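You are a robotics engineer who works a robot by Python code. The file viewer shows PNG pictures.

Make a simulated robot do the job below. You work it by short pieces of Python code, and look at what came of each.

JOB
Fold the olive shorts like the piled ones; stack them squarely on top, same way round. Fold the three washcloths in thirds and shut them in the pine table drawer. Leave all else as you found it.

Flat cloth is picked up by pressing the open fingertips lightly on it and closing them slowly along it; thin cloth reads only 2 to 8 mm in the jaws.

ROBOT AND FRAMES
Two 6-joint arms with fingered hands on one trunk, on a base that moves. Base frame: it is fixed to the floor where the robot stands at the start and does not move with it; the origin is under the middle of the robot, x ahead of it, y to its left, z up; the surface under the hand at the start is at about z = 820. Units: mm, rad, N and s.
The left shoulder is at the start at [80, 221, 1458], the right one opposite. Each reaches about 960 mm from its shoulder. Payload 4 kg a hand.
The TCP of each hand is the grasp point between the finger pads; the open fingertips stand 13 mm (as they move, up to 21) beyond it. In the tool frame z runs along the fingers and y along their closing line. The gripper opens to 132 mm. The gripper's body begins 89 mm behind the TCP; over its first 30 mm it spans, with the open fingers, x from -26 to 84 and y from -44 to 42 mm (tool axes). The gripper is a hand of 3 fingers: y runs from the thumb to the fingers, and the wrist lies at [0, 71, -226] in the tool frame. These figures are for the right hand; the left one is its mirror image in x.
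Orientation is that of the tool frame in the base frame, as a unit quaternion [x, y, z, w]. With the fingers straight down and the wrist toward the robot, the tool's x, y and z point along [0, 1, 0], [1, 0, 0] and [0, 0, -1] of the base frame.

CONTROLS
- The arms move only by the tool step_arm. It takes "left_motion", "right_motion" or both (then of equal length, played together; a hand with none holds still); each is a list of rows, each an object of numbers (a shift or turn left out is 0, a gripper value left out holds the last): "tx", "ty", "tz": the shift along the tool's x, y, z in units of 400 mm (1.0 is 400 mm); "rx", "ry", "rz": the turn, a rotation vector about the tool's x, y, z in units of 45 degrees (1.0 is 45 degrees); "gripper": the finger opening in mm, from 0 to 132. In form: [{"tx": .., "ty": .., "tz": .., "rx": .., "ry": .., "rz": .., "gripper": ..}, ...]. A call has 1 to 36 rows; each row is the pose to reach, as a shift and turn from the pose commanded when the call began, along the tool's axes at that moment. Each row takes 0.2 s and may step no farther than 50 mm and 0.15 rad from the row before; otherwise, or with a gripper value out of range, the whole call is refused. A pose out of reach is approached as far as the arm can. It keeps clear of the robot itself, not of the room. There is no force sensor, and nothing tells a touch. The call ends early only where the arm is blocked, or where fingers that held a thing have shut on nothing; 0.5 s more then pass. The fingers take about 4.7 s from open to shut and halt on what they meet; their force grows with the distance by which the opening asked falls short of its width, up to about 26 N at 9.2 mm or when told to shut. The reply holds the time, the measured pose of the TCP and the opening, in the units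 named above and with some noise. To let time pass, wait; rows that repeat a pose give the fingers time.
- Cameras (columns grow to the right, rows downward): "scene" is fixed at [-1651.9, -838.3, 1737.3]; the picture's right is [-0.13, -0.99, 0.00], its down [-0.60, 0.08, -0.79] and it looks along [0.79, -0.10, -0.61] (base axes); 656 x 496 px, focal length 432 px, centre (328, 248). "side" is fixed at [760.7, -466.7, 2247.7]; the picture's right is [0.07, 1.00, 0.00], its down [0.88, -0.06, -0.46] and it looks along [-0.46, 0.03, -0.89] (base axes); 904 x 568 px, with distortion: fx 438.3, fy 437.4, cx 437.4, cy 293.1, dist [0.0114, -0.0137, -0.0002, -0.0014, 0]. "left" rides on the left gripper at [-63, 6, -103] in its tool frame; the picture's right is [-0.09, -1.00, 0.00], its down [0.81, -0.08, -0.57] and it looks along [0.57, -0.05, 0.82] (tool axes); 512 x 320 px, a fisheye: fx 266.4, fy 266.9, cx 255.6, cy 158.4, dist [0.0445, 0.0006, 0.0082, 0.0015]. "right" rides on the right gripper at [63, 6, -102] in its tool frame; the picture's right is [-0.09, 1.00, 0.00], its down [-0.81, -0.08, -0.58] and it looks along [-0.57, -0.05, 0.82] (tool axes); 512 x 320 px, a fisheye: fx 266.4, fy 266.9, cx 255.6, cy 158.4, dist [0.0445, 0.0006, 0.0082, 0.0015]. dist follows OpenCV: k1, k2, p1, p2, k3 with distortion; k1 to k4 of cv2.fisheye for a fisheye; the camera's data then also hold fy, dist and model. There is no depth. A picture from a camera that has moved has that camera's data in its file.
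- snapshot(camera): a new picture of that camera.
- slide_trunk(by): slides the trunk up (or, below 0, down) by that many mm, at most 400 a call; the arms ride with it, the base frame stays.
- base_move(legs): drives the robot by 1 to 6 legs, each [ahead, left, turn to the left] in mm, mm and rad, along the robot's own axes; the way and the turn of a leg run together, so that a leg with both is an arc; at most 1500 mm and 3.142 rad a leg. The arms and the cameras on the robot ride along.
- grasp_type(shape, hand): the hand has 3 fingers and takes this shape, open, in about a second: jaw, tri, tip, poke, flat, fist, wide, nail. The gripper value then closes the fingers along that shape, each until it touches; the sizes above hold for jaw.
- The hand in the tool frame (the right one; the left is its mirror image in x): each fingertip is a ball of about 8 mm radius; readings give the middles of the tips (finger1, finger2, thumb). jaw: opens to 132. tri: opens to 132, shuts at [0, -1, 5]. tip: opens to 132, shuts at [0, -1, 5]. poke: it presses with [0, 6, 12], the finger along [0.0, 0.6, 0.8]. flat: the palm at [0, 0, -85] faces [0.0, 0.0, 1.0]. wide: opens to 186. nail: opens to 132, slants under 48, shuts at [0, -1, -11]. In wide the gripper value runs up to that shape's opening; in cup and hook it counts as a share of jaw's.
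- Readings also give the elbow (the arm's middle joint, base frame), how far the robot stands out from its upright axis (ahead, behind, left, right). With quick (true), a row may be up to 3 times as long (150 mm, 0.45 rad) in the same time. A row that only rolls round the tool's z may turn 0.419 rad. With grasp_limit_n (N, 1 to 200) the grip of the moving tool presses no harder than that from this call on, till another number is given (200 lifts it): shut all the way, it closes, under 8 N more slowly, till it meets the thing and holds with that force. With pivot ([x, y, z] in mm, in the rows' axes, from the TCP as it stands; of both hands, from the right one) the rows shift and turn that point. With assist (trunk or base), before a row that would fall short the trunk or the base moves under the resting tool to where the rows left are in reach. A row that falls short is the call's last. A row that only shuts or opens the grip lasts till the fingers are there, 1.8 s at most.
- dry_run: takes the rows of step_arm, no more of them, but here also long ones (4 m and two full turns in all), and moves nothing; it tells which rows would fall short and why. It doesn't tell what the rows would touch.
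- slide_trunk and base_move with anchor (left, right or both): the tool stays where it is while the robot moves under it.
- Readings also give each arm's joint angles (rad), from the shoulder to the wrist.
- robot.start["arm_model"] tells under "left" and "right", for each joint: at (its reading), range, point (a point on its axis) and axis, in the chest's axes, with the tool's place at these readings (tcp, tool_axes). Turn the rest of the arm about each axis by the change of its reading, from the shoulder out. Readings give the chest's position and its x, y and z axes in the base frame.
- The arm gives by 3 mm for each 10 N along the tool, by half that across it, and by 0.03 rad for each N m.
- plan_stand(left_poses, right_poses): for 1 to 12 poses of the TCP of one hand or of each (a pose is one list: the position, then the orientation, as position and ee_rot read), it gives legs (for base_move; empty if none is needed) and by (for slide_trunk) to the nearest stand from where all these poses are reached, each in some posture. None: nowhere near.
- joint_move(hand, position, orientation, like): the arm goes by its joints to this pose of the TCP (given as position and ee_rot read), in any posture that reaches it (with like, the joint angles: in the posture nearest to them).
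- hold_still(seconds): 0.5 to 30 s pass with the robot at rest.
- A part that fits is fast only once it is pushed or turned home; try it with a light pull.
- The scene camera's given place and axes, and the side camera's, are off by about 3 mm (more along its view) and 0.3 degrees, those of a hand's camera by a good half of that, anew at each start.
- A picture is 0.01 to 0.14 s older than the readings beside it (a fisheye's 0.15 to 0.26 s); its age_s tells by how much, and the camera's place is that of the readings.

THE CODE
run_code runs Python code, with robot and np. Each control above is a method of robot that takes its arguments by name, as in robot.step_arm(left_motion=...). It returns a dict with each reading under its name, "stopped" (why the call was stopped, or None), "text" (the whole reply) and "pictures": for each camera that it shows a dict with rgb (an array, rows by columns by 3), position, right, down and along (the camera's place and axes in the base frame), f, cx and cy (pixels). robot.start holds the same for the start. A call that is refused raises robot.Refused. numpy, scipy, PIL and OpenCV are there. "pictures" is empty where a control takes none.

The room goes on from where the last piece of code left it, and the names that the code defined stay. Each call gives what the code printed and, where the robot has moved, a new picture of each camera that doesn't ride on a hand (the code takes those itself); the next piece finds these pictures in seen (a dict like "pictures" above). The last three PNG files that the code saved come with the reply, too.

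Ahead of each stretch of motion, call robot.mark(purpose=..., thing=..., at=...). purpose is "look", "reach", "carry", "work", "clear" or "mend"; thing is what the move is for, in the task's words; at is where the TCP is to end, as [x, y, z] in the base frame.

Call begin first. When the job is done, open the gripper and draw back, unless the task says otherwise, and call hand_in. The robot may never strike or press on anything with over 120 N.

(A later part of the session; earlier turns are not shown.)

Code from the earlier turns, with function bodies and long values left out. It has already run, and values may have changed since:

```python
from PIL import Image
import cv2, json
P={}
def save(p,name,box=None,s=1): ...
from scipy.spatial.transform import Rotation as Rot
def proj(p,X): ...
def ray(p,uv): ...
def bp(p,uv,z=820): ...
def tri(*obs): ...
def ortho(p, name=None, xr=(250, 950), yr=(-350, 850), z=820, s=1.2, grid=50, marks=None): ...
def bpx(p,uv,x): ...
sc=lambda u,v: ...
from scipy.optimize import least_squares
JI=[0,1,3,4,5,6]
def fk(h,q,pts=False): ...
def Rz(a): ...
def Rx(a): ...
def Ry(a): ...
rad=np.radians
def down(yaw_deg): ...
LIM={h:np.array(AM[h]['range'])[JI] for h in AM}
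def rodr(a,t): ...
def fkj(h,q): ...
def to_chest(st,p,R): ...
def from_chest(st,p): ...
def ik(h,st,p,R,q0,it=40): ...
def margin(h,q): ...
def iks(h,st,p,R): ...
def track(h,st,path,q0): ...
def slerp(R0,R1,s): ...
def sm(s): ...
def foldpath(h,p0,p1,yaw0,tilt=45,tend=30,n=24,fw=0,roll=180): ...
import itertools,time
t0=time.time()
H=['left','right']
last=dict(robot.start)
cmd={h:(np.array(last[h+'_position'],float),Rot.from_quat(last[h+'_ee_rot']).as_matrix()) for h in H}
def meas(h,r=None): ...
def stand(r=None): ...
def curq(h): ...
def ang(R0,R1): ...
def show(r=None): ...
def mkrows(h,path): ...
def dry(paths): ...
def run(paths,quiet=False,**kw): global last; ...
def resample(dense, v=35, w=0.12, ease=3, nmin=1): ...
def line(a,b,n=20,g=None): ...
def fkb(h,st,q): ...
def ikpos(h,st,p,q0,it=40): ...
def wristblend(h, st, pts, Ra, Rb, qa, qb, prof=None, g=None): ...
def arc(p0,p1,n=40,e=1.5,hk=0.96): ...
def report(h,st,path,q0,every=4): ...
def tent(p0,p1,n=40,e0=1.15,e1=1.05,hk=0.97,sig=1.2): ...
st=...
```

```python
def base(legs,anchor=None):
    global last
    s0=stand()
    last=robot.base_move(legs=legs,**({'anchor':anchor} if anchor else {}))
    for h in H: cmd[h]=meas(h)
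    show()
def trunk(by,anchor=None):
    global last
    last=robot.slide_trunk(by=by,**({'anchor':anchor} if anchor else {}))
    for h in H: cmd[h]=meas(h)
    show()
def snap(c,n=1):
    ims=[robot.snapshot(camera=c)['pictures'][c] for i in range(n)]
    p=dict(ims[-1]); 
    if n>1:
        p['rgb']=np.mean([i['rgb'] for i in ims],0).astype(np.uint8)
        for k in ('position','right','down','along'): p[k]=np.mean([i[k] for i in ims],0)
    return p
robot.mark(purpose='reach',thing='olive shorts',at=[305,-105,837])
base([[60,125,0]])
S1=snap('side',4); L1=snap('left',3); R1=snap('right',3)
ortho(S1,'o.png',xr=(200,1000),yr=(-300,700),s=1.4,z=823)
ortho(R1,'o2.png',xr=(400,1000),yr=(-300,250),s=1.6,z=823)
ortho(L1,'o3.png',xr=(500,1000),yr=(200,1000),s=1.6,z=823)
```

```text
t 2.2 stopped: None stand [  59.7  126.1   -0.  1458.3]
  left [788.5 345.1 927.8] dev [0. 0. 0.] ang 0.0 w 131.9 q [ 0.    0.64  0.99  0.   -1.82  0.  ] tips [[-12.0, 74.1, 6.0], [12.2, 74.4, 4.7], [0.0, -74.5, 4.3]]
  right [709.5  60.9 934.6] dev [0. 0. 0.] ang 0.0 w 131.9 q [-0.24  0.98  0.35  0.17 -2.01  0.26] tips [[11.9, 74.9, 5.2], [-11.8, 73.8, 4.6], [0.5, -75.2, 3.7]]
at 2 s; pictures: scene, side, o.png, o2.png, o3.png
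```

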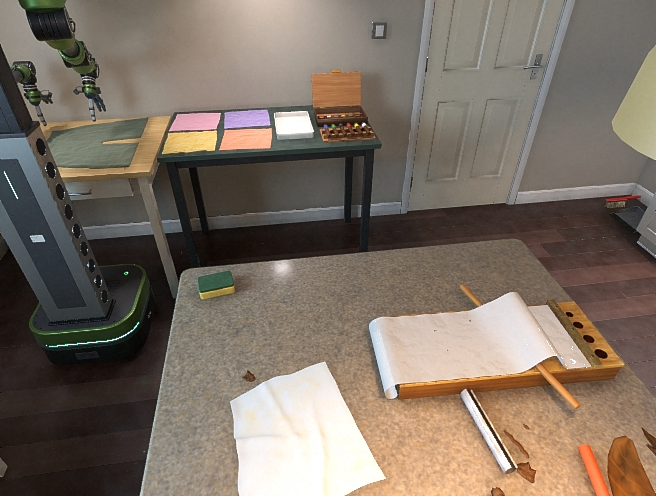

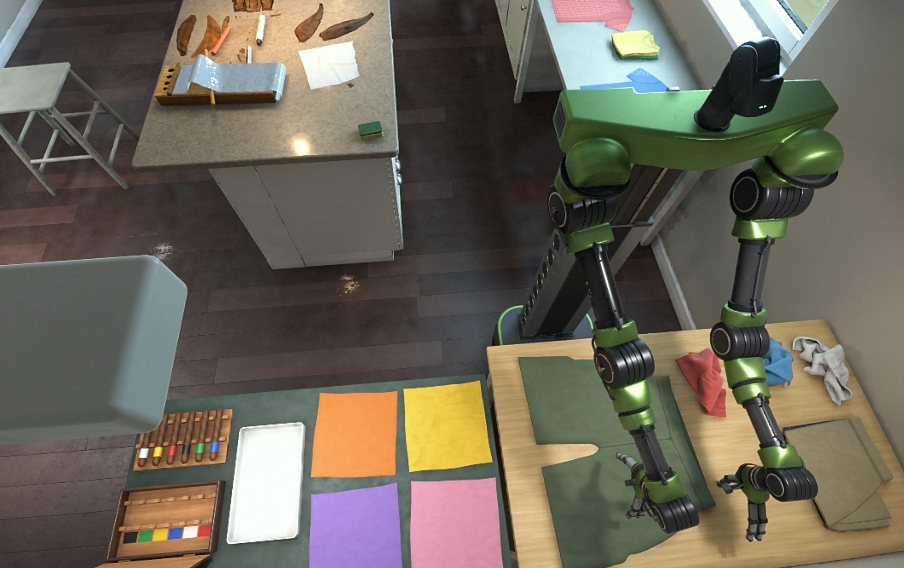

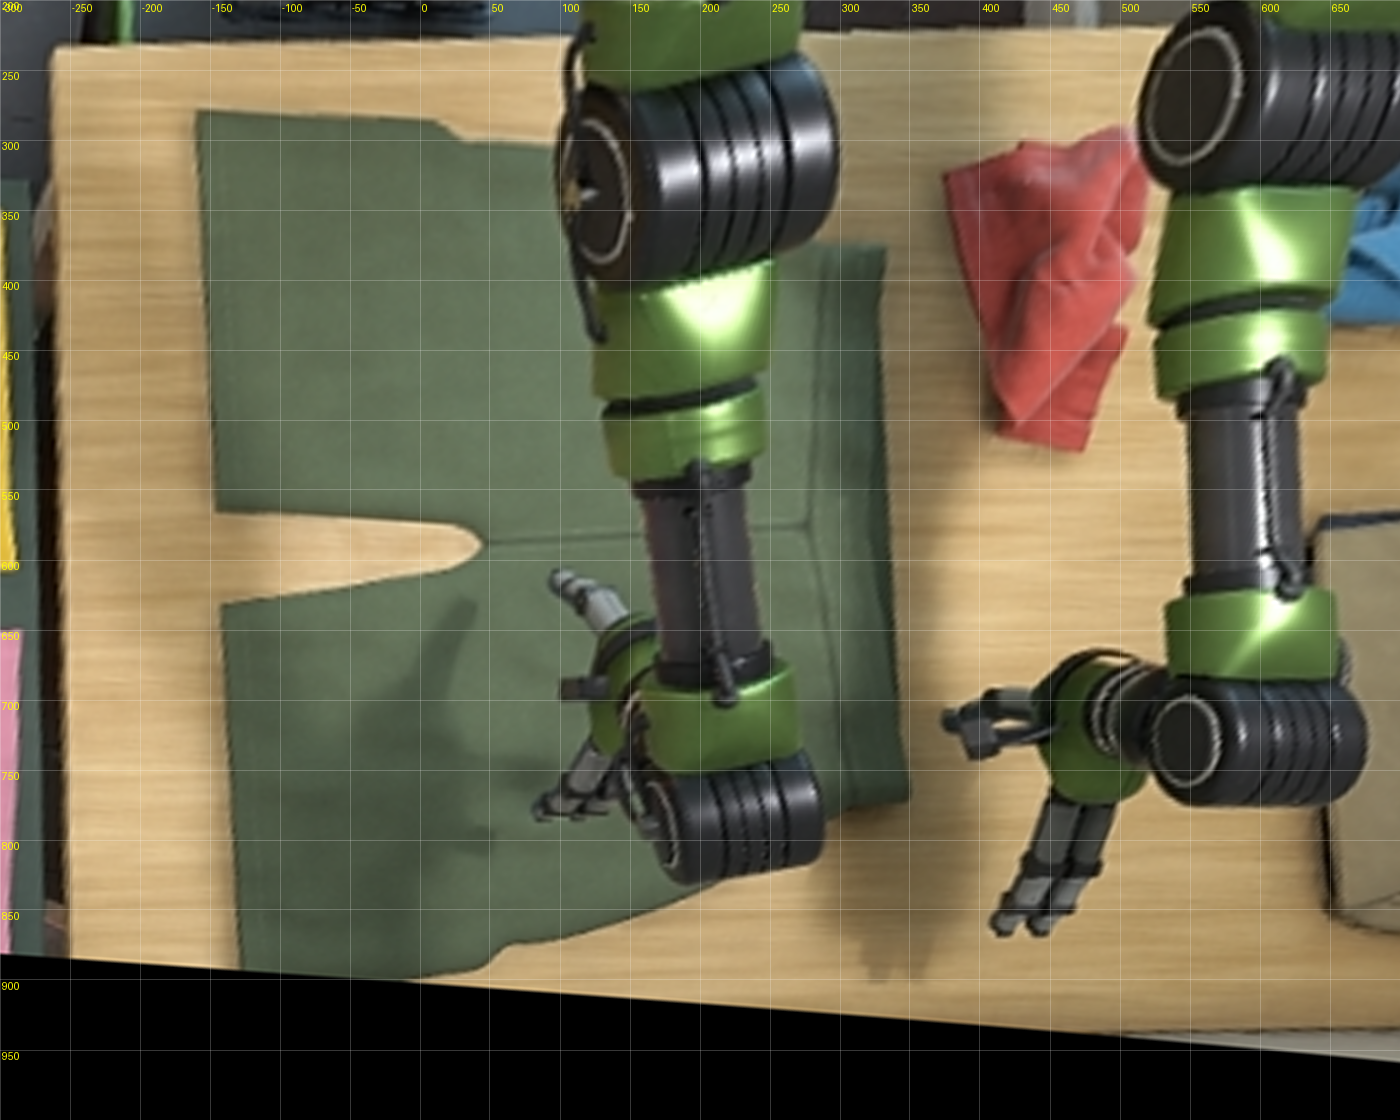

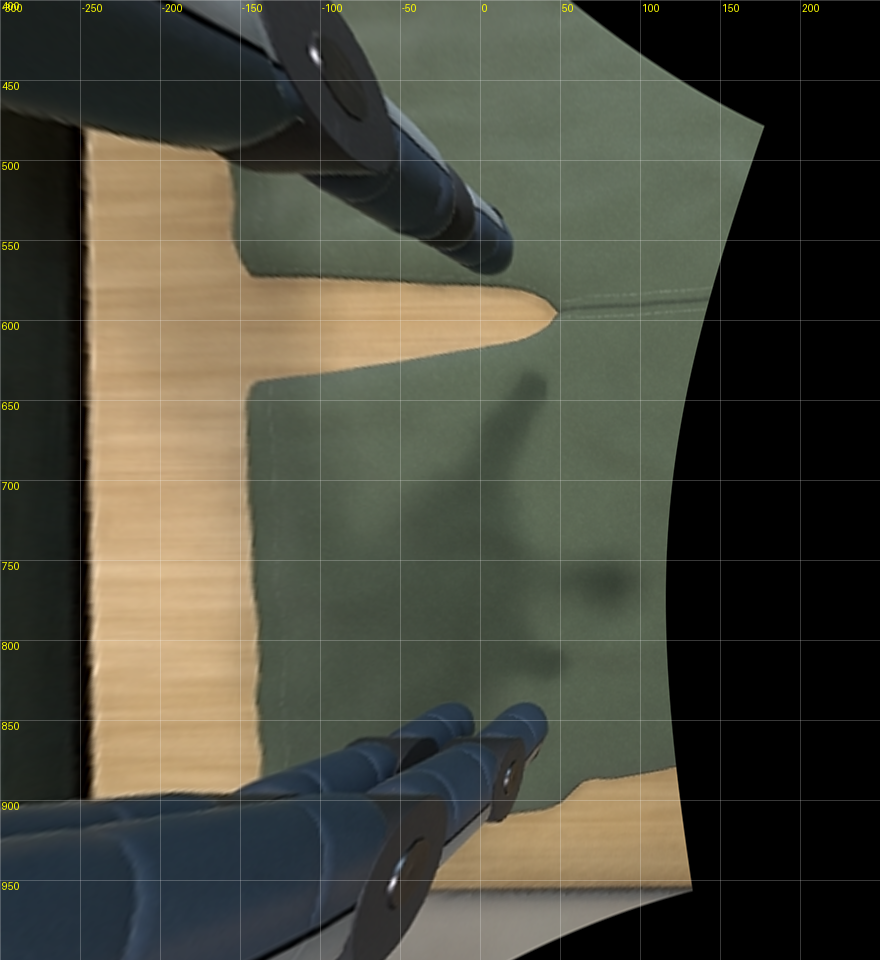

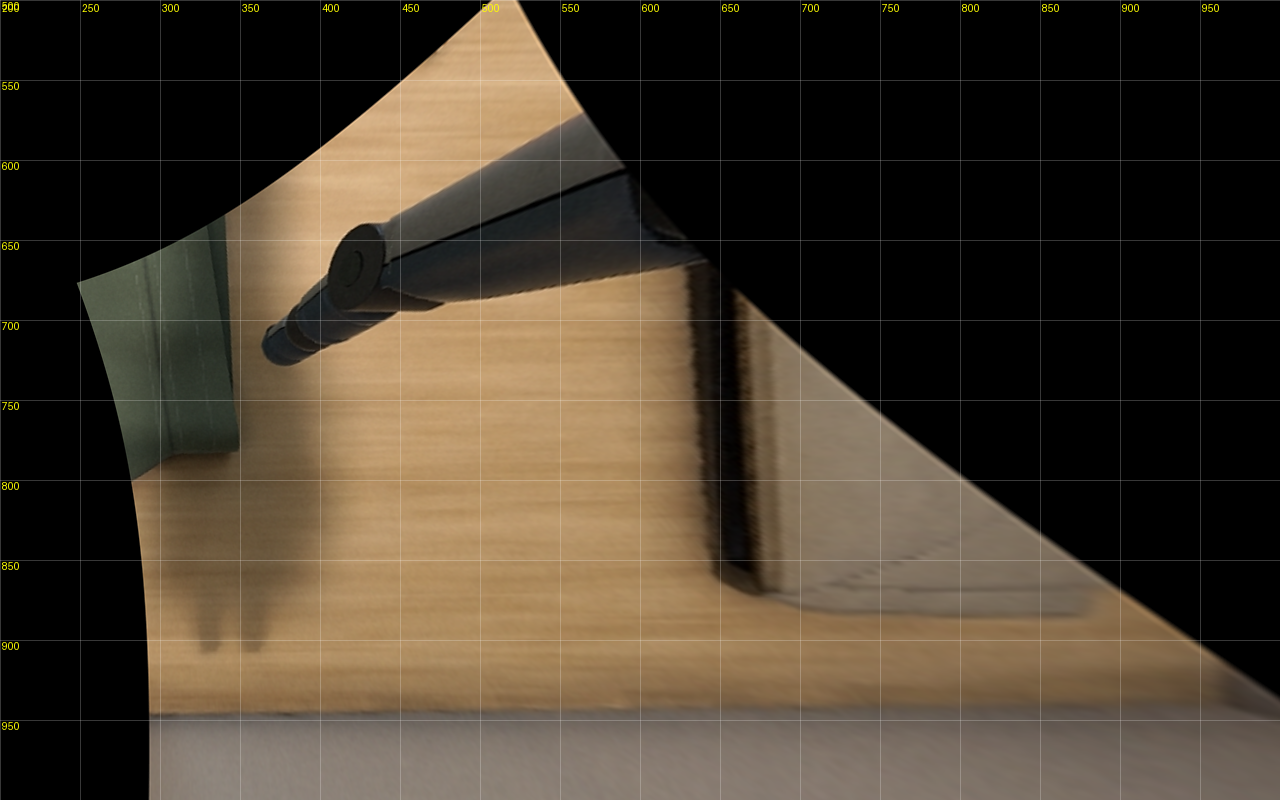

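```python
def patch(p,xr,yr,z,s=1.0):
    xs=np.arange(xr[0],xr[1],1/s); ys=np.arange(yr[0],yr[1],1/s); Y,X=np.meshgrid(ys,xs)
    uv=proj(p,np.stack([X.ravel(),Y.ravel(),np.full(X.size,z)],1)).astype(np.float32)
    g=cv2.cvtColor(p['rgb'],cv2.COLOR_RGB2GRAY).astype(np.float32)
    return cv2.remap(g,uv[:,0].reshape(X.shape),uv[:,1].reshape(X.shape),cv2.INTER_LINEAR)
def sweep(a,b,xr,yr,zs=np.arange(805,860,1.0),hp=8):
    sc=[]
    for z in zs:
        A,B=patch(a,xr,yr,z),patch(b,xr,yr,z)
        A=cv2.GaussianBlur(A,(0,0),1)-cv2.GaussianBlur(A,(0,0),hp); B=cv2.GaussianBlur(B,(0,0),1)-cv2.GaussianBlur(B,(0,0),hp)
        sc.append((A*B).sum()/np.sqrt((A*A).sum()*(B*B).sum()+1e-9))
    i=int(np.argmax(sc)); return float(zs[i]),round(float(sc[i]),2)
R0,L0=P['right'],P['left']
print('table R',sweep(R0,R1,(560,760),(-235,-165)))
print('table L',sweep(L0,L1,(720,920),(400,600)),sweep(L0,L1,(830,930),(310,420)))
print('inseam near',sweep(R0,R1,(560,592),(-120,-40)),'far',sweep(R0,R1,(612,650),(-120,-20)))
print('hem far',sweep(R0,R1,(660,770),(-160,-115)))
print('waist',sweep(L0,L1,(680,770),(290,322)),sweep(L0,L1,(690,800),(325,375)))
print('pile edge',sweep(L0,L1,(780,860),(625,680)))
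save(L1,'l.png',None,2.5); save(R1,'r.png',None,2.5)
C1=snap('scene',5); save(C1,'c.png',(20,100,180,230),7)
```

```text
table R (825.0, 0.84)
table L (825.0, 0.8) (828.0, 0.53)
inseam near (829.0, 0.97) far (828.0, 0.98)
hem far (833.0, 0.94)
waist (832.0, 0.58) (825.0, 0.47)
pile edge (843.0, 0.88)
at 2 s; pictures: l.png, r.png, c.png
```

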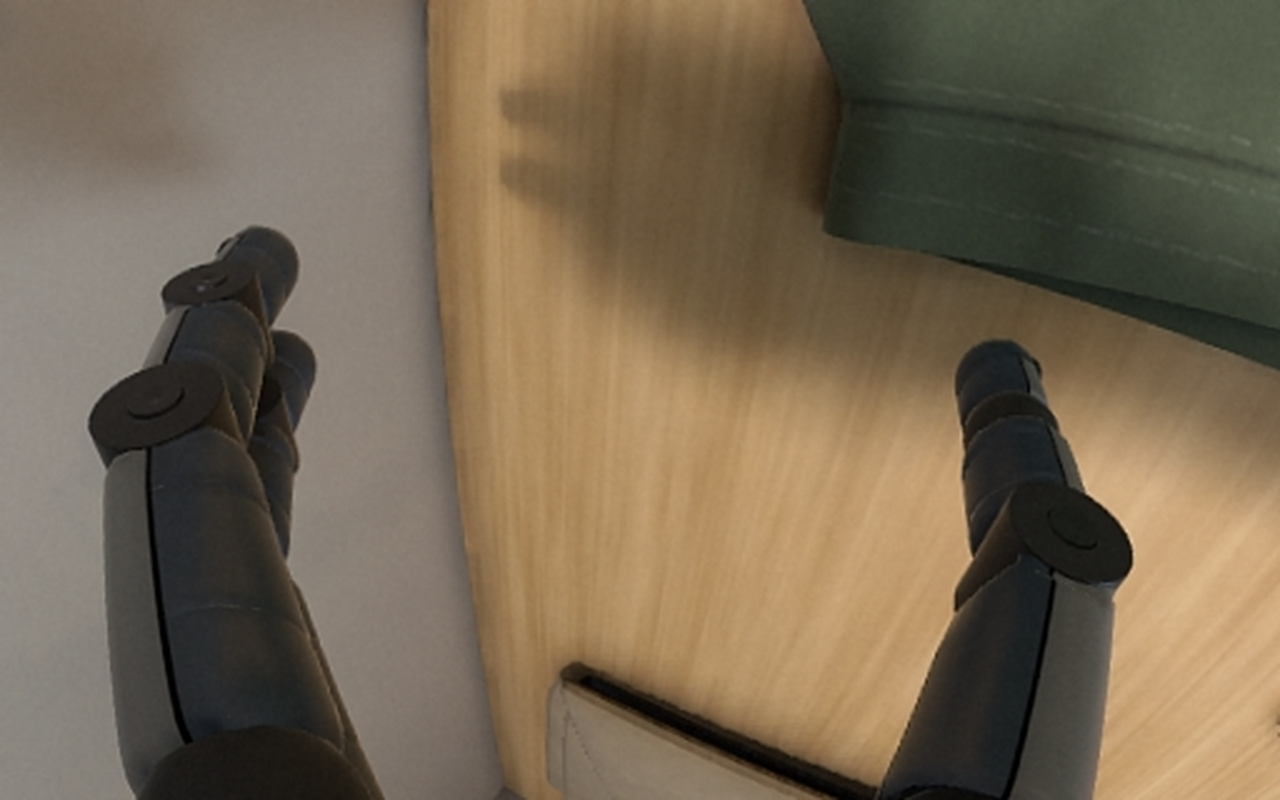

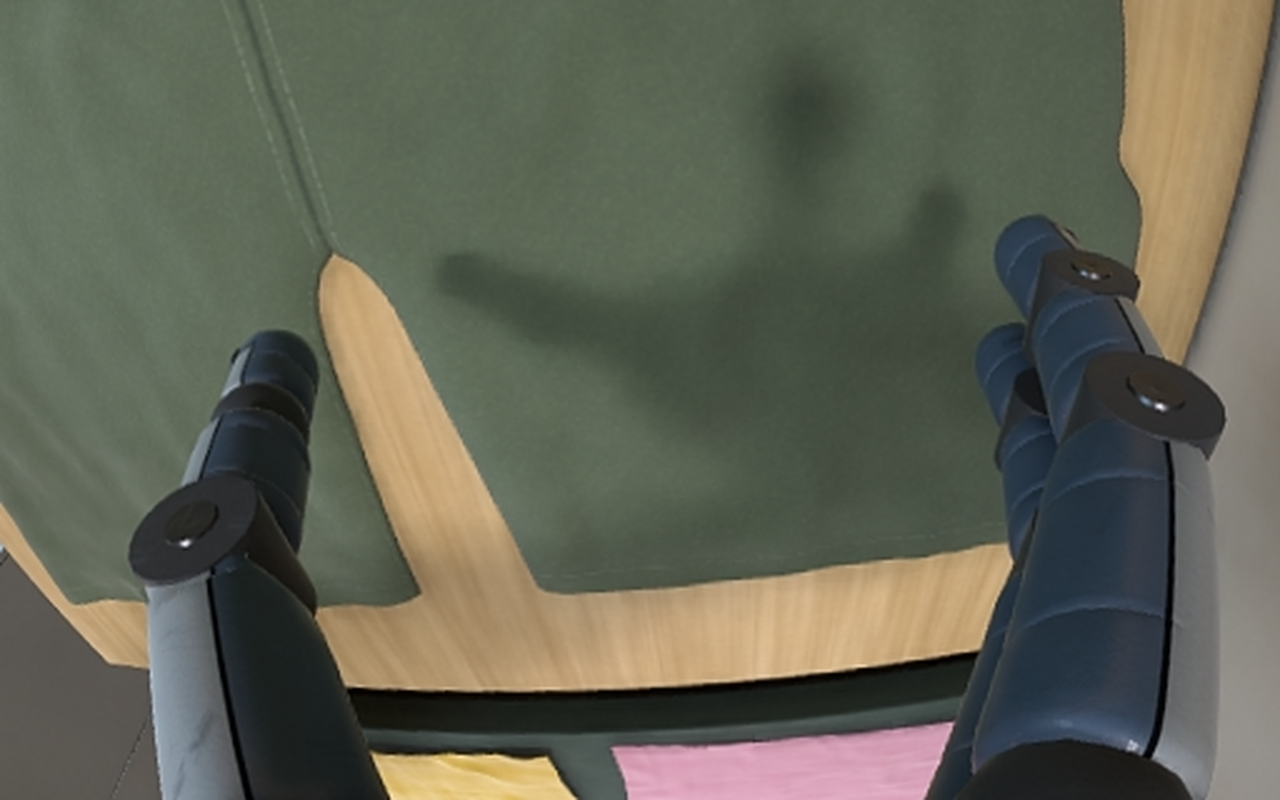

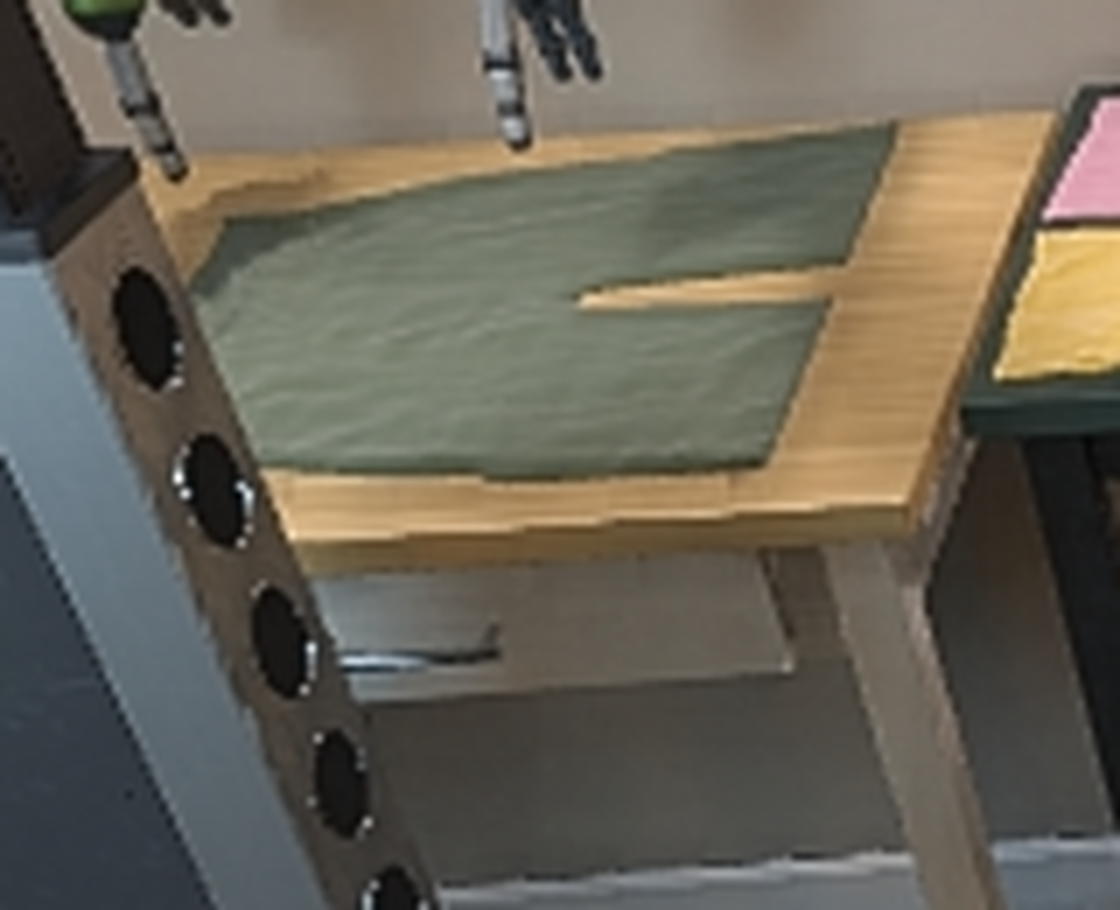

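```python
def goto_plan(h,p,R,g=None,q_hint=None,via=None,n=30,st=None,a=None,qa=None):
    st=st or stand(); a=a or cmd[h]; qa=curq(h) if qa is None else qa
    qb,e=ik(h,st,p,R,qa if q_hint is None else q_hint,it=80)
    p=np.array(p,float)
    s=np.linspace(0,1,n+1)[:,None]
    if via is None: pts=a[0]+(p-a[0])*s
    elif len(np.shape(via))==1: pts=(1-s)**2*a[0]+2*s*(1-s)*np.array(via,float)+s*s*p
    else: pts=(1-s)**3*a[0]+3*s*(1-s)**2*np.array(via[0],float)+3*s*s*(1-s)*np.array(via[1],float)+s**3*p
    path,err=wristblend(h,st,list(pts),a[1],R,qa,qb,g=g)
    qs,es=track(h,st,path,qa)
    print(h,'goal err %.3f path err %.3f'%(e,es.max()),'q',qs[-1],'margins',np.min([margin(h,q) for q in qs],0))
    return path
dR=goto_plan('right',[300,-112,900],Ry(-rad(8))@down(92),g=44,q_hint=[-0.5,-0.5,2,-0.6,-1.8,-1.1])
dL=goto_plan('left',[395,290,900],Ry(-rad(14))@down(-88),g=44,q_hint=[-0.5,-0.5,2,-0.6,-1.8,-1.1])
rows=resample({'left':dL,'right':dR})
print(len(rows['left'])); print(dry(rows))
```

```text
right goal err 0.001 path err 0.585 q [-0.42 -0.69  2.31 -0.71 -1.76 -1.23] margins [1.45 0.46 0.25 2.15 0.   1.77]
left goal err 0.000 path err 0.000 q [-0.57 -0.39  2.14 -0.73 -1.92 -1.08] margins [1.3  0.76 0.42 2.13 0.09 1.92]
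25
right hand would fall short: row 2, 3, 4, 5, 6, 7, 8, 9, 10, 11, 12, 13, 14, 15, 16, 17, 18, 19, 20, 21, 22, 23, 24, 25 (row 2: joint 5 at its end (1 is at the shoulder); short by 12.0 mm and 0.087 rad; another posture of the arm reaches the last pose; with assist the robot looks for a place from which the rows are in reach)
left fingertips at the last pose, as now bent (base frame): [[386.0, 216.0, 893.0], [409.0, 217.0, 899.0], [392.0, 365.0, 896.0]]
right fingertips at the last pose, as now bent (base frame): [[283.0, -39.0, 894.0], [307.0, -38.0, 898.0], [300.0, -187.0, 898.0]]
at 2 s; pictures: scene, side
```

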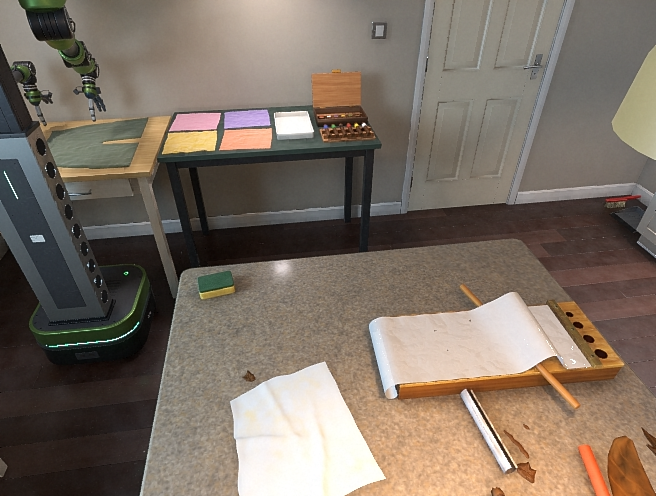

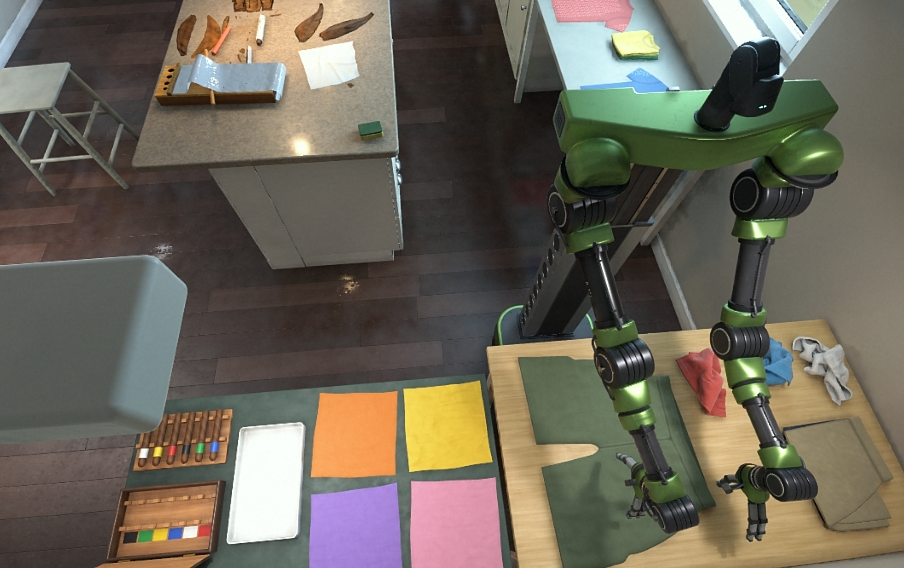

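```python
def iknear(h,st,p,qref,q0,mar,W=np.array([.6,.6,.6,1,1,1])):
    pc,_=to_chest(st,p,np.eye(3)); lo=LIM[h][:,0]+mar; hi=LIM[h][:,1]-mar
    def f(q): return np.r_[(fkj(h,q)[0]-pc)/3.0,(q-qref)*W]
    def jac(q):
        pos,Rt,ps,axs=fkj(h,q); return np.vstack([np.array([np.cross(a,pos-pp)/3.0 for a,pp in zip(axs,ps)]).T,np.diag(W)])
    r=least_squares(f,np.clip(q0,lo+1e-6,hi-1e-6),jac,bounds=(lo,hi),max_nfev=40)
    return r.x,np.linalg.norm(fkj(h,r.x)[0]-pc)
def wristblend(h,st,pts,Ra,Rb,qa,qb,prof=None,g=None,mar=0.14):
    out=[];q=np.array(qa,float);n=len(pts)-1;err=0
    ma=np.clip(margin(h,qa),0,mar); mb=np.clip(margin(h,qb),0,mar)
    for i,p in enumerate(pts):
        s=i/n; f=prof(s) if prof else s
        m=np.minimum(ma+(mar-ma)*min(1,s*5),mb+(mar-mb)*min(1,(1-s)*5))
        q,e=iknear(h,st,p,qa+(qb-qa)*f,q,m); err=max(err,e)
        out.append([np.array(p,float),fkb(h,st,q)[1],g])
    Da=Ra@out[0][1].T; Db=Rb@out[-1][1].T
    for i,o in enumerate(out): o[1]=slerp(np.eye(3),Da,max(0,1-3*i/n))@slerp(np.eye(3),Db,max(0,1-3*(n-i)/n))@o[1]
    return [tuple(o) for o in out],err
dR=goto_plan('right',[300,-112,900],Ry(-rad(8))@down(92),g=44,q_hint=[-0.5,-0.5,2,-0.6,-1.8,-1.1])
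dL=goto_plan('left',[395,290,900],Ry(-rad(14))@down(-88),g=44,q_hint=[-0.5,-0.5,2,-0.6,-1.8,-1.1])
report('right',stand(),dR,curq('right'),5)
rows=resample({'left':dL,'right':dR})
print(len(rows['left'])); t=dry(rows); print(t)
if 'short' not in t:
    run(rows)
    L2=snap('left',3); R2=snap('right',3)
    save(L2,'l.png',None,2); save(R2,'r.png',None,2)
```

```text
right goal err 0.001 path err 4.106 q [-0.64  2.16  0.03 -1.88 -1.73  3.  ] margins [0.97 0.   0.   0.98 0.   0.  ]
left goal err 0.000 path err 0.000 q [-0.57 -0.39  2.14 -0.73 -1.92 -1.08] margins [1.3  0.76 0.42 2.13 0.09 1.92]
0 [710.  61. 935.] z [-0. -0. -1.] y [ 1.  0. -0.] q [-0.24  1.01  0.29  0.17 -1.98  0.25] e 0.001 wr [ 777.   61. 1163.]
5 [641.  32. 929.] z [ 0.01 -0.78 -0.63] y [ 0.88 -0.3   0.38] q [-0.47  0.95  0.21 -0.11 -1.91  1.25] e 0.001 wr [ 698.  186. 1101.]
10 [573.   3. 923.] z [ 0.15 -0.99 -0.07] y [0.68 0.05 0.74] q [-0.63  0.76  0.21 -0.49 -1.89  1.75] e 0.001 wr [583. 230. 993.]
15 [505. -26. 917.] z [ 0.39 -0.79  0.47] y [0.28 0.58 0.76] q [-0.78  0.55  0.12 -0.95 -1.85  2.13] e 0.001 wr [433. 195. 869.]
20 [436. -54. 912.] z [ 0.43  0.14 -0.89] y [0.45 0.83 0.35] q [-0.54  2.16  0.03 -1.24 -1.27  3.  ] e 4.015 wr [ 642.  207. 1872.]
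25 [368. -83. 906.] z [ 0.29  0.08 -0.95] y [0.26 0.95 0.16] q [-0.52  2.16  0.03 -1.82 -1.8   3.  ] e 3.781 wr [ 648.  196. 1872.]
30 [ 300. -112.  900.] z [ 0.14  0.   -0.99] y [-0.03  1.   -0.  ] q [-0.64  2.16  0.03 -1.88 -1.73  3.  ] e 3.822 wr [ 611.  253. 1872.]
max err 4.106 margins [0.97 0.   0.   0.98 0.   0.  ]
55
right hand would fall short: row 8, 9, 10, 11 (row 8: the arm would meet the other arm; short by 10.0 mm and 0.087 rad; another posture of the arm reaches the last pose; with assist the robot looks for a place from which the rows are in reach)
left fingertips at the last pose, as now bent (base frame): [[386.0, 216.0, 893.0], [409.0, 217.0, 899.0], [392.0, 365.0, 896.0]]
right fingertips at the last pose, as now bent (base frame): [[283.0, -39.0, 894.0], [307.0, -38.0, 898.0], [300.0, -187.0, 898.0]]
at 2 s; pictures: scene, side
```

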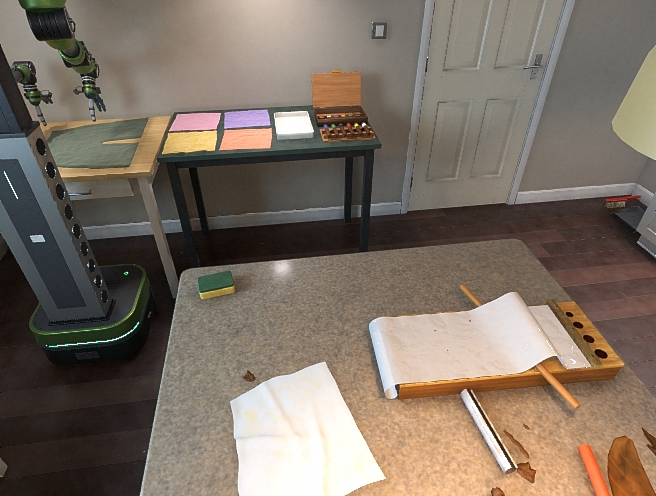

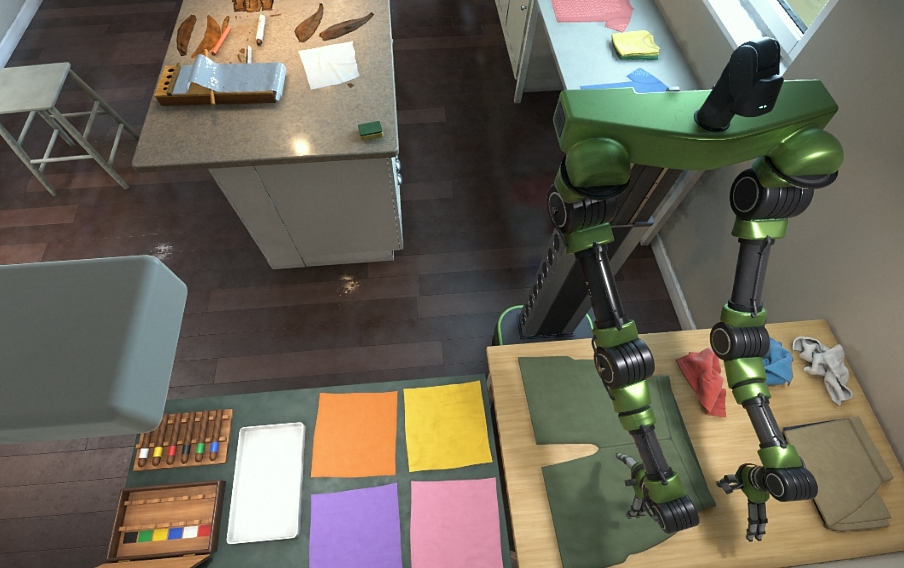

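```python
def jblend(h,p,R,g=None,q_hint=None,n=30,st=None,a=None,qa=None,lift=0,bump=None,verbose=True):
    st=st or stand(); a=a or cmd[h]; qa=curq(h) if qa is None else qa
    qa,_=ik(h,st,a[0],a[1],qa)
    qb,e=ik(h,st,p,R,qa if q_hint is None else q_hint,it=80)
    p=np.array(p,float); out=[]
    for s in np.linspace(0,1,n+1):
        q=qa+(qb-qa)*s+(np.array(bump)*np.sin(np.pi*s) if bump is not None else 0)
        pp,RR,_=fkb(h,st,q); out.append([pp+np.array([0,0,lift*np.sin(np.pi*s)]),RR,g])
    da=a[0]-out[0][0]; db=p-out[-1][0]; Da=a[1]@out[0][1].T; Db=R@out[-1][1].T
    for i,o in enumerate(out):
        s=i/n; o[0]=o[0]+da*(1-s)+db*s; o[1]=slerp(Da,Db,s)@o[1]
    out=[tuple(o) for o in out]
    qs,es=track(h,st,out,qa)
    if verbose: print(h,'goal err %.3f path err %.3f'%(e,es.max()),'q',qs[-1],'margins',np.min([margin(h,q) for q in qs],0),'min z %.0f'%min(o[0][2] for o in out))
    return out
dR=jblend('right',[300,-112,900],Ry(-rad(8))@down(92),g=44,q_hint=[-0.5,-0.5,2,-0.6,-1.8,-1.1],bump=[0,0,0,0,0.1,0])
dL=jblend('left',[395,290,900],Ry(-rad(14))@down(-88),g=44,q_hint=[-0.5,-0.5,2,-0.6,-1.8,-1.1])
report('right',stand(),dR,curq('right'),5); report('left',stand(),dL,curq('left'),5)
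rows=resample({'left':dL,'right':dR})
print(len(rows['left'])); t=dry(rows); print(t)
```

```text
right goal err 0.001 path err 0.001 q [-0.42 -0.69  2.31 -0.71 -1.76 -1.23] margins [1.45 0.46 0.25 2.15 0.03 1.77] min z 781
left goal err 0.000 path err 0.000 q [-0.57 -0.39  2.14 -0.73 -1.92 -1.08] margins [1.3  0.76 0.42 2.13 0.09 1.92] min z 860
0 [710.  61. 935.] z [-0. -0. -1.] y [ 1.  0. -0.] q [-0.24  1.01  0.29  0.17 -1.98  0.25] e 0.001 wr [ 777.   61. 1163.]
5 [690.  60. 856.] z [ 0.15  0.06 -0.99] y [0.96 0.25 0.16] q [-0.27  0.73  0.62  0.02 -1.89  0.01] e 0.0 wr [ 721.   65. 1093.]
10 [642.  50. 804.] z [ 0.24  0.12 -0.96] y [0.82 0.5  0.27] q [-0.3   0.44  0.96 -0.12 -1.82 -0.24] e 0.0 wr [ 643.   59. 1043.]
15 [570.  28. 782.] z [ 0.27  0.16 -0.95] y [0.63 0.72 0.3 ] q [-0.33  0.16  1.3  -0.27 -1.77 -0.49] e 0.0 wr [ 550.   44. 1020.]
20 [482.  -8. 790.] z [ 0.25  0.15 -0.96] y [0.4  0.88 0.25] q [-0.36 -0.12  1.64 -0.42 -1.74 -0.74] e 0.0 wr [ 450.   20. 1026.]
25 [388. -56. 829.] z [ 0.2   0.1  -0.97] y [0.17 0.98 0.14] q [-0.39 -0.41  1.98 -0.56 -1.74 -0.98] e 0.0 wr [ 352.   -9. 1061.]
30 [ 300. -112.  900.] z [ 0.14 -0.   -0.99] y [-0.03  1.   -0.  ] q [-0.42 -0.69  2.31 -0.71 -1.76 -1.23] e 0.0 wr [ 263.  -41. 1126.]
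max err 0.001 margins [1.45 0.46 0.25 2.15 0.03 1.77]
0 [788. 345. 928.] z [ 0.48  0.   -0.88] y [0.88 0.   0.48] q [-0.    0.64  0.97  0.   -1.82  0.  ] e 0.0 wr [ 740.  345. 1163.]
5 [736. 302. 896.] z [ 0.47 -0.05 -0.88] y [ 0.84 -0.27  0.47] q [-0.1   0.47  1.17 -0.12 -1.84 -0.18] e 0.0 wr [ 686.  293. 1130.]
10 [673. 270. 873.] z [ 0.44 -0.09 -0.89] y [ 0.75 -0.51  0.42] q [-0.19  0.3   1.36 -0.24 -1.86 -0.36] e 0.0 wr [ 623.  253. 1107.]
15 [603. 253. 862.] z [ 0.4  -0.1  -0.91] y [ 0.61 -0.72  0.35] q [-0.28  0.13  1.56 -0.37 -1.87 -0.54] e 0.0 wr [ 553.  225. 1095.]
20 [530. 251. 862.] z [ 0.34 -0.1  -0.93] y [ 0.43 -0.87  0.25] q [-0.38 -0.05  1.75 -0.49 -1.89 -0.72] e 0.0 wr [ 480.  211. 1093.]
25 [460. 264. 874.] z [ 0.29 -0.06 -0.96] y [ 0.23 -0.96  0.13] q [-0.47 -0.22  1.95 -0.61 -1.9  -0.9 ] e 0.0 wr [ 407.  209. 1102.]
30 [395. 290. 900.] z [ 0.24  0.   -0.97] y [ 0.03 -1.    0.01] q [-0.57 -0.39  2.14 -0.73 -1.92 -1.08] e 0.0 wr [ 339.  219. 1122.]
max err 0.0 margins [1.3  0.76 0.42 2.13 0.09 1.92]
20
every row is in reach
left fingertips at the last pose, as now bent (base frame): [[386.0, 216.0, 893.0], [409.0, 217.0, 899.0], [392.0, 365.0, 896.0]]
right fingertips at the last pose, as now bent (base frame): [[283.0, -39.0, 894.0], [307.0, -38.0, 898.0], [300.0, -187.0, 898.0]]
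at 2 s; pictures: scene, side
```

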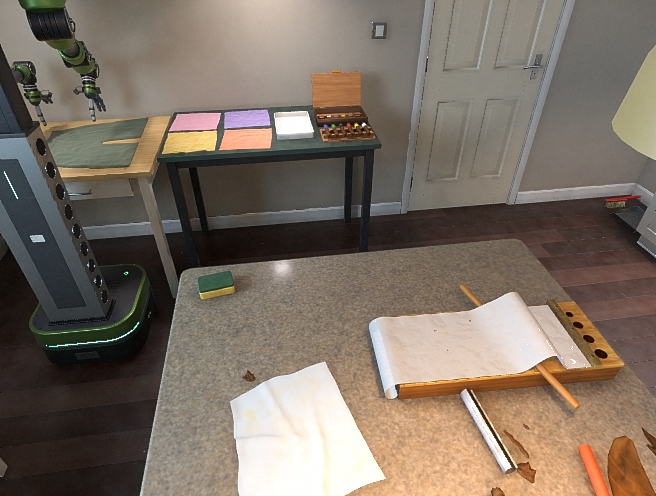

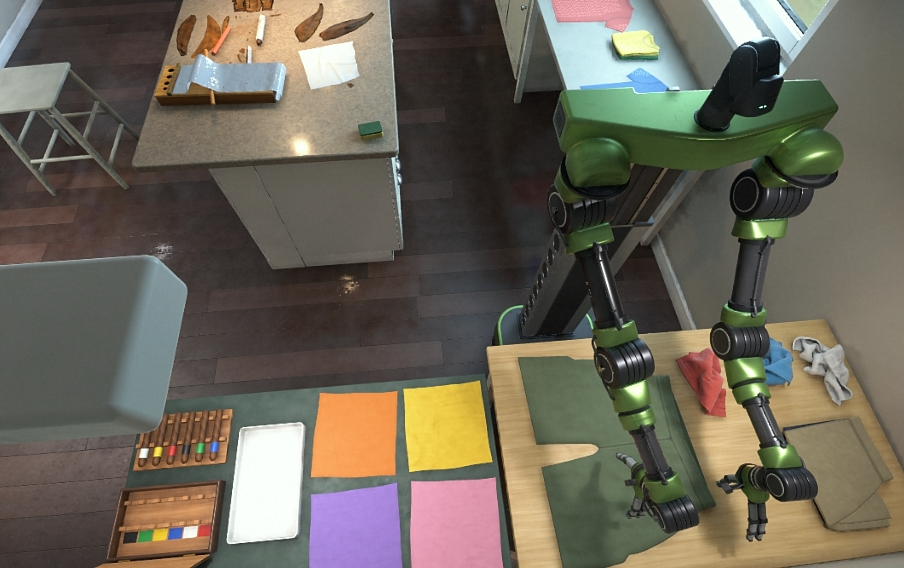

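```python
def bez(a,p,via,n):
    s=np.linspace(0,1,n+1)[:,None]; a=np.array(a,float); p=np.array(p,float)
    if via is None: return a+(p-a)*s
    if len(np.shape(via))==1: return (1-s)**2*a+2*s*(1-s)*np.array(via,float)+s*s*p
    return (1-s)**3*a+3*s*(1-s)**2*np.array(via[0],float)+3*s*s*(1-s)*np.array(via[1],float)+s**3*p
def leanpath(h,pts,Rs,g=None,st=None,qa=None,mar=0.05,verbose=True,leans=range(0,71,5)):
    st=st or stand(); qa=curq(h) if qa is None else qa; n=len(pts)-1
    axl=Rz(st[2])@np.array([0,-1.,0]); best=None
    for ln in leans:
        path=[(np.array(pts[i],float),Rot.from_rotvec(axl*rad(ln)*np.sin(np.pi*i/n)**0.85 if 0<i<n else np.zeros(3)).as_matrix()@Rs[i],g) for i in range(n+1)]
        qs,es=track(h,st,path,qa); m=np.min([margin(h,q) for q in qs[3:-2]],0)
        sc=es.max()+max(0,mar-m.min())
        if best is None or sc<best[0]-1e-3: best=(sc,ln,path,qs,es,m)
        if es.max()<4e-3 and m.min()>=mar: break
    sc,ln,path,qs,es,m=best
    if verbose: print(h,'lean',ln,'err %.3f'%es.max(),'q',qs[-1],'margins',m,'OK' if es.max()<4e-3 else 'BAD')
    leanpath.q=qs[-1]; leanpath.ok=es.max()<4e-3; leanpath.qs=qs
    return path
def goto(h,p,R,g=None,via=None,n=30,a=None,rs=(0,1),**kw):
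    a=a or cmd[h]; pts=bez(a[0],p,via,n)
    return leanpath(h,pts,[slerp(a[1],R,np.clip((i/n-rs[0])/(rs[1]-rs[0]),0,1)) for i in range(n+1)],g=g,**kw)
def safe_run(rows,**kw):
    t=dry(rows)
    if 'every row is in reach' not in t: print('NOT RUN:',t); return False
    return run(rows,**kw)
dR=goto('right',[300,-112,900],Ry(-rad(8))@down(92),g=44); ok=leanpath.ok
dL=goto('left',[395,290,900],Ry(-rad(14))@down(-88),g=44); ok&=leanpath.ok
rows=resample({'left':dL,'right':dR}); print(len(rows['left']))
if ok and safe_run(rows):
    L2=snap('left',3); R2=snap('right',3)
    save(L2,'l.png',None,2); save(R2,'r.png',None,2)
```

```text
right lean 70 err 0.192 q [-0.42 -0.69  2.31 -0.71 -1.76 -1.23] margins [0.99 0.4  0.28 1.9  0.   2.27] BAD
left lean 10 err 0.000 q [-0.57 -0.39  2.14 -0.73 -1.92 -1.08] margins [1.37 0.8  0.45 2.15 0.11 1.98] OK
28
at 2 s; pictures: none, as the robot has not moved
```

```python
a=cmd['right']; pT=np.array([300,-112,900.]); RT=Ry(-rad(8))@down(92); n=40
found=None
for dip,rsend,ln in itertools.product((15,30,45),(0.9,0.6,0.4),(10,20,30,40)):
    s=np.linspace(0,1,n+1)
    pts=[a[0]+(pT-a[0])*(x**1.4)-np.array([0,0,dip*np.sin(np.pi*x**0.55)]) for x in s]
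    Rs=[slerp(a[1],RT,np.sin(min(1,x/rsend)*np.pi/2)) for x in s]
    path=leanpath('right',pts,Rs,g=44,verbose=False,leans=[ln])
    m=np.min([margin('right',q) for q in leanpath.qs[4:]],0)
    if leanpath.ok and m.min()>0.03: print(dip,rsend,ln,m,min(p[2] for p in pts)); found=found or path
if found: report('right',stand(),found,curq('right'),4)
```

```text
at 2 s; pictures: none, as the robot has not moved
```

```python
def optpath(h,p,R,g=None,q_hint=None,n=20,st=None,a=None,qa=None,zmin=None,pts=None,wp=0.004,mar=0.08,verbose=True,wr=0.25):
    st=st or stand(); a=a or cmd[h]; qa=curq(h) if qa is None else qa
    qa,_=ik(h,st,a[0],a[1],qa); qb,e=ik(h,st,p,R,qa if q_hint is None else q_hint,it=80)
    p=np.array(p,float); S=np.linspace(0,1,n+1)
    ref=bez(a[0],p,None,n) if pts is None else np.array(pts)
    refc=np.array([to_chest(st,x,np.eye(3))[0] for x in ref])
    zf=(min(a[0][2],p[2])-3 if zmin is None else zmin)-st[3]
    Q0=qa+(qb-qa)*S[1:-1,None]
    ma=np.clip(margin(h,qa),0,mar); mb=np.clip(margin(h,qb),0,mar)
    M=np.array([np.minimum(ma+(mar-ma)*min(1,s*6),mb+(mar-mb)*min(1,(1-s)*6)) for s in S[1:-1]])
    lo=(LIM[h][:,0]+M).ravel(); hi=(LIM[h][:,1]-M).ravel()
    m=n-1; D1=np.diff(np.eye(n+1),axis=0); D2=np.diff(np.eye(n+1),2,axis=0)*4
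    D=np.vstack([D1,D2])*n*0.35; A=np.kron(D[:,1:-1],np.eye(6)); c=np.kron(D[:,[0,-1]],np.eye(6))@np.r_[qa,qb]
    def both(x):
        Q=x.reshape(m,6); r=np.zeros(4*m); J=np.zeros((4*m,6*m))
        for i in range(m):
            pos,Rt,ps,axs=fkj(h,Q[i]); Jp=np.array([np.cross(ax,pos-pp) for ax,pp in zip(axs,ps)]).T
            r[4*i:4*i+3]=(pos-refc[i+1])*wp; J[4*i:4*i+3,6*i:6*i+6]=Jp*wp
            if pos[2]<zf: r[4*i+3]=(pos[2]-zf)*0.15; J[4*i+3,6*i:6*i+6]=Jp[2]*0.15
        return np.r_[A@x+c,r],np.vstack([A,J])
    cache={}
    def ev(x):
        k=x.tobytes()
        if k not in cache: cache.clear(); cache[k]=both(x)
        return cache[k]
    x=np.clip(Q0.ravel(),lo+1e-5,hi-1e-5)
    x=least_squares(lambda x:ev(x)[0],x,lambda x:ev(x)[1],bounds=(lo,hi),max_nfev=60).x
    Q=np.vstack([qa,x.reshape(m,6),qb])
    from scipy.interpolate import PchipInterpolator
    Qd=PchipInterpolator(S,Q,axis=0)(np.linspace(0,1,2*n+1))
    out=[list(fkb(h,st,q)[:2])+[g] for q in Qd]
    da=a[0]-out[0][0]; db=p-out[-1][0]; Da=a[1]@out[0][1].T; Db=R@out[-1][1].T
    for i,o in enumerate(out):
        s=i/(2*n); o[0]=o[0]+da*(1-s)+db*s; o[1]=slerp(Da,Db,s)@o[1]
    out=[tuple(o) for o in out]
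    qs,es=track(h,st,out,qa); optpath.ok=es.max()<6e-3 and e<4e-3; optpath.q=qs[-1]; optpath.qs=qs
    dev=max(np.linalg.norm(out[2*i][0]-ref[i]) for i in range(n+1))
    if verbose: print(h,'goal err %.3f path err %.3f'%(e,es.max()),'q',qs[-1],'margins',np.min([margin(h,q) for q in qs],0),'min z %.0f dev %.0f'%(min(o[0][2] for o in out),dev))
    return out
dR=optpath('right',pT,RT,g=44,q_hint=[-0.5,-0.5,2,-0.6,-1.8,-1.1],zmin=885); ok=optpath.ok
report('right',stand(),dR,curq('right'),4)
dL=goto('left',[395,290,900],Ry(-rad(14))@down(-88),g=44,n=40); ok&=leanpath.ok
rows=resample({'left':dL,'right':dR}); print(len(rows['left']),ok); print(dry(rows))
```

```text
right goal err 0.001 path err 0.001 q [-0.42 -0.69  2.31 -0.71 -1.76 -1.23] margins [1.45 0.46 0.25 2.15 0.03 1.77] min z 885 dev 130
0 [710.  61. 935.] z [-0. -0. -1.] y [ 1.  0. -0.] q [-0.24  1.01  0.29  0.17 -1.98  0.25] e 0.001 wr [ 777.   61. 1163.]
4 [722.  57. 904.] z [ 0.15  0.03 -0.99] y [0.98 0.15 0.15] q [-0.25  0.84  0.56  0.06 -1.94  0.1 ] e 0.0 wr [ 755.   60. 1140.]
8 [719.  49. 888.] z [ 0.26  0.06 -0.96] y [0.92 0.29 0.27] q [-0.25  0.67  0.83 -0.04 -1.93 -0.05] e 0.0 wr [ 721.   55. 1128.]
12 [701.  39. 885.] z [ 0.35  0.09 -0.93] y [0.83 0.43 0.35] q [-0.26  0.5   1.1  -0.14 -1.93 -0.2 ] e 0.0 wr [ 678.   49. 1123.]
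16 [666.  25. 885.] z [ 0.4   0.11 -0.91] y [0.74 0.56 0.38] q [-0.27  0.34  1.35 -0.24 -1.93 -0.35] e 0.0 wr [ 626.   40. 1121.]
20 [618.   8. 885.] z [ 0.41  0.12 -0.9 ] y [0.63 0.67 0.38] q [-0.29  0.17  1.58 -0.33 -1.92 -0.5 ] e 0.0 wr [ 566.   30. 1118.]
24 [560. -10. 885.] z [ 0.41  0.12 -0.91] y [0.53 0.78 0.34] q [-0.3  -0.    1.77 -0.42 -1.91 -0.65] e 0.0 wr [ 503.   18. 1116.]
28 [498. -30. 885.] z [ 0.37  0.11 -0.92] y [0.41 0.87 0.27] q [-0.33 -0.17  1.94 -0.5  -1.88 -0.79] e 0.0 wr [ 439.    6. 1115.]
32 [431. -54. 885.] z [ 0.31  0.09 -0.95] y [0.28 0.94 0.18] q [-0.35 -0.35  2.09 -0.57 -1.85 -0.94] e 0.0 wr [ 377.   -8. 1114.]
36 [364. -81. 888.] z [ 0.23  0.06 -0.97] y [0.13 0.99 0.09] q [-0.38 -0.52  2.21 -0.64 -1.8  -1.08] e 0.0 wr [ 318.  -24. 1117.]
40 [ 300. -112.  900.] z [ 0.14 -0.   -0.99] y [-0.03  1.   -0.  ] q [-0.42 -0.69  2.31 -0.71 -1.76 -1.23] e 0.0 wr [ 263.  -41. 1126.]
max err 0.001 margins [1.45 0.46 0.25 2.15 0.03 1.77]
left lean 10 err 0.001 q [-0.57 -0.39  2.14 -0.73 -1.92 -1.08] margins [1.35 0.79 0.44 2.14 0.11 1.97] OK
20 True
every row is in reach
left fingertips at the last pose, as now bent (base frame): [[386.0, 216.0, 893.0], [409.0, 217.0, 899.0], [392.0, 365.0, 896.0]]
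right fingertips at the last pose, as now bent (base frame): [[283.0, -39.0, 894.0], [307.0, -38.0, 898.0], [300.0, -187.0, 898.0]]
at 2 s; pictures: scene, side
```

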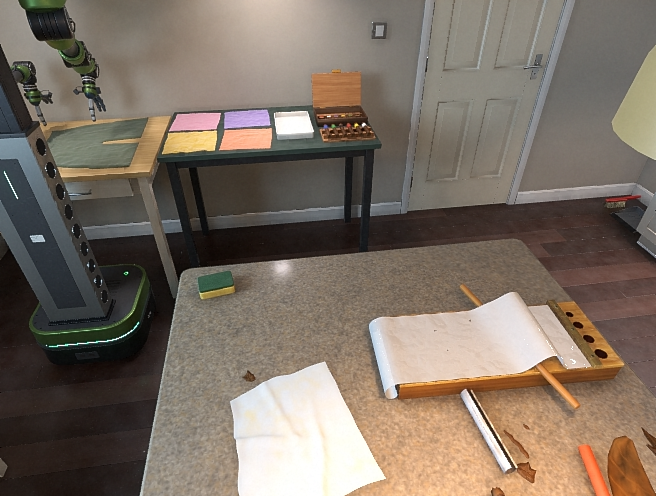

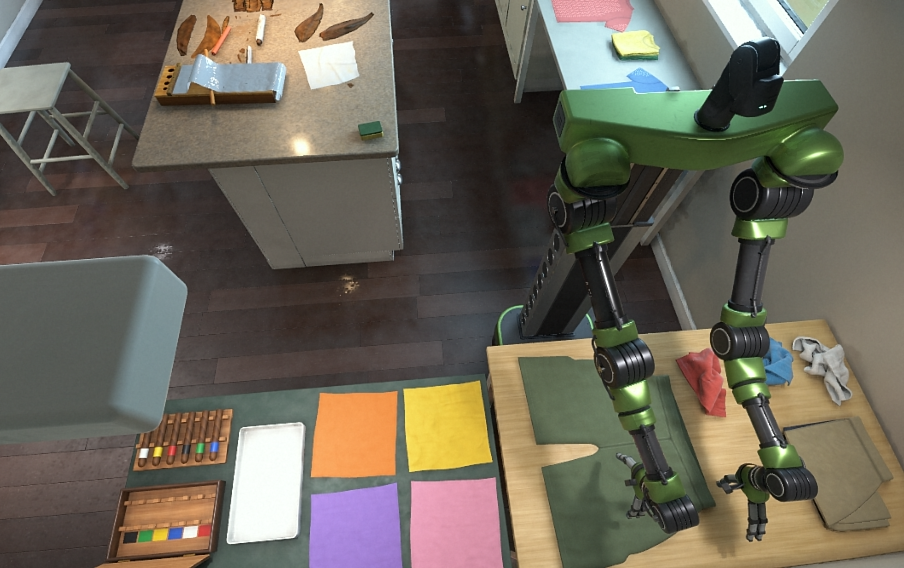

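```python
dR=optpath('right',pT,RT,g=44,q_hint=[-0.5,-0.5,2,-0.6,-1.8,-1.1],zmin=892)
rows=resample({'left':dL,'right':dR})
robot.mark(purpose='reach',thing='olive shorts',at=[303,-120,846])
if optpath.ok and safe_run(rows):
    L2=snap('left',3); R2=snap('right',3)
    save(L2,'l.png',None,2); save(R2,'r.png',None,2)
    a=ortho(R2,None,xr=(200,480),yr=(-280,0),s=2.5,z=828); b=ortho(L2,None,xr=(280,560),yr=(170,450),s=2.5,z=828)
    Image.fromarray(np.hstack([np.array(a),np.array(b)])).save('o.png')
```

```text
right goal err 0.001 path err 0.001 q [-0.42 -0.69  2.31 -0.71 -1.76 -1.23] margins [1.45 0.46 0.25 2.15 0.03 1.77] min z 892 dev 133
t 7.0 stopped: None stand [  59.8  126.1   -0.  1458.3]
  left [393.7 290.3 900. ] dev [-1.3  0.3  0. ] ang 0.005 w 43.4 q [-0.56 -0.39  2.14 -0.73 -1.91 -1.08] tips [[-12.6, 28.8, 5.3], [12.7, 29.9, 4.6], [0.1, -30.5, 3.5]]
  right [ 296.9 -112.6  901. ] dev [-3.1 -0.6  1. ] ang 0.003 w 43.7 q [-0.42 -0.69  2.31 -0.71 -1.75 -1.22] tips [[12.3, 30.4, 5.1], [-12.5, 29.6, 5.6], [0.7, -30.7, 4.5]]
at 7 s; pictures: scene, side, l.png, r.png, o.png
```

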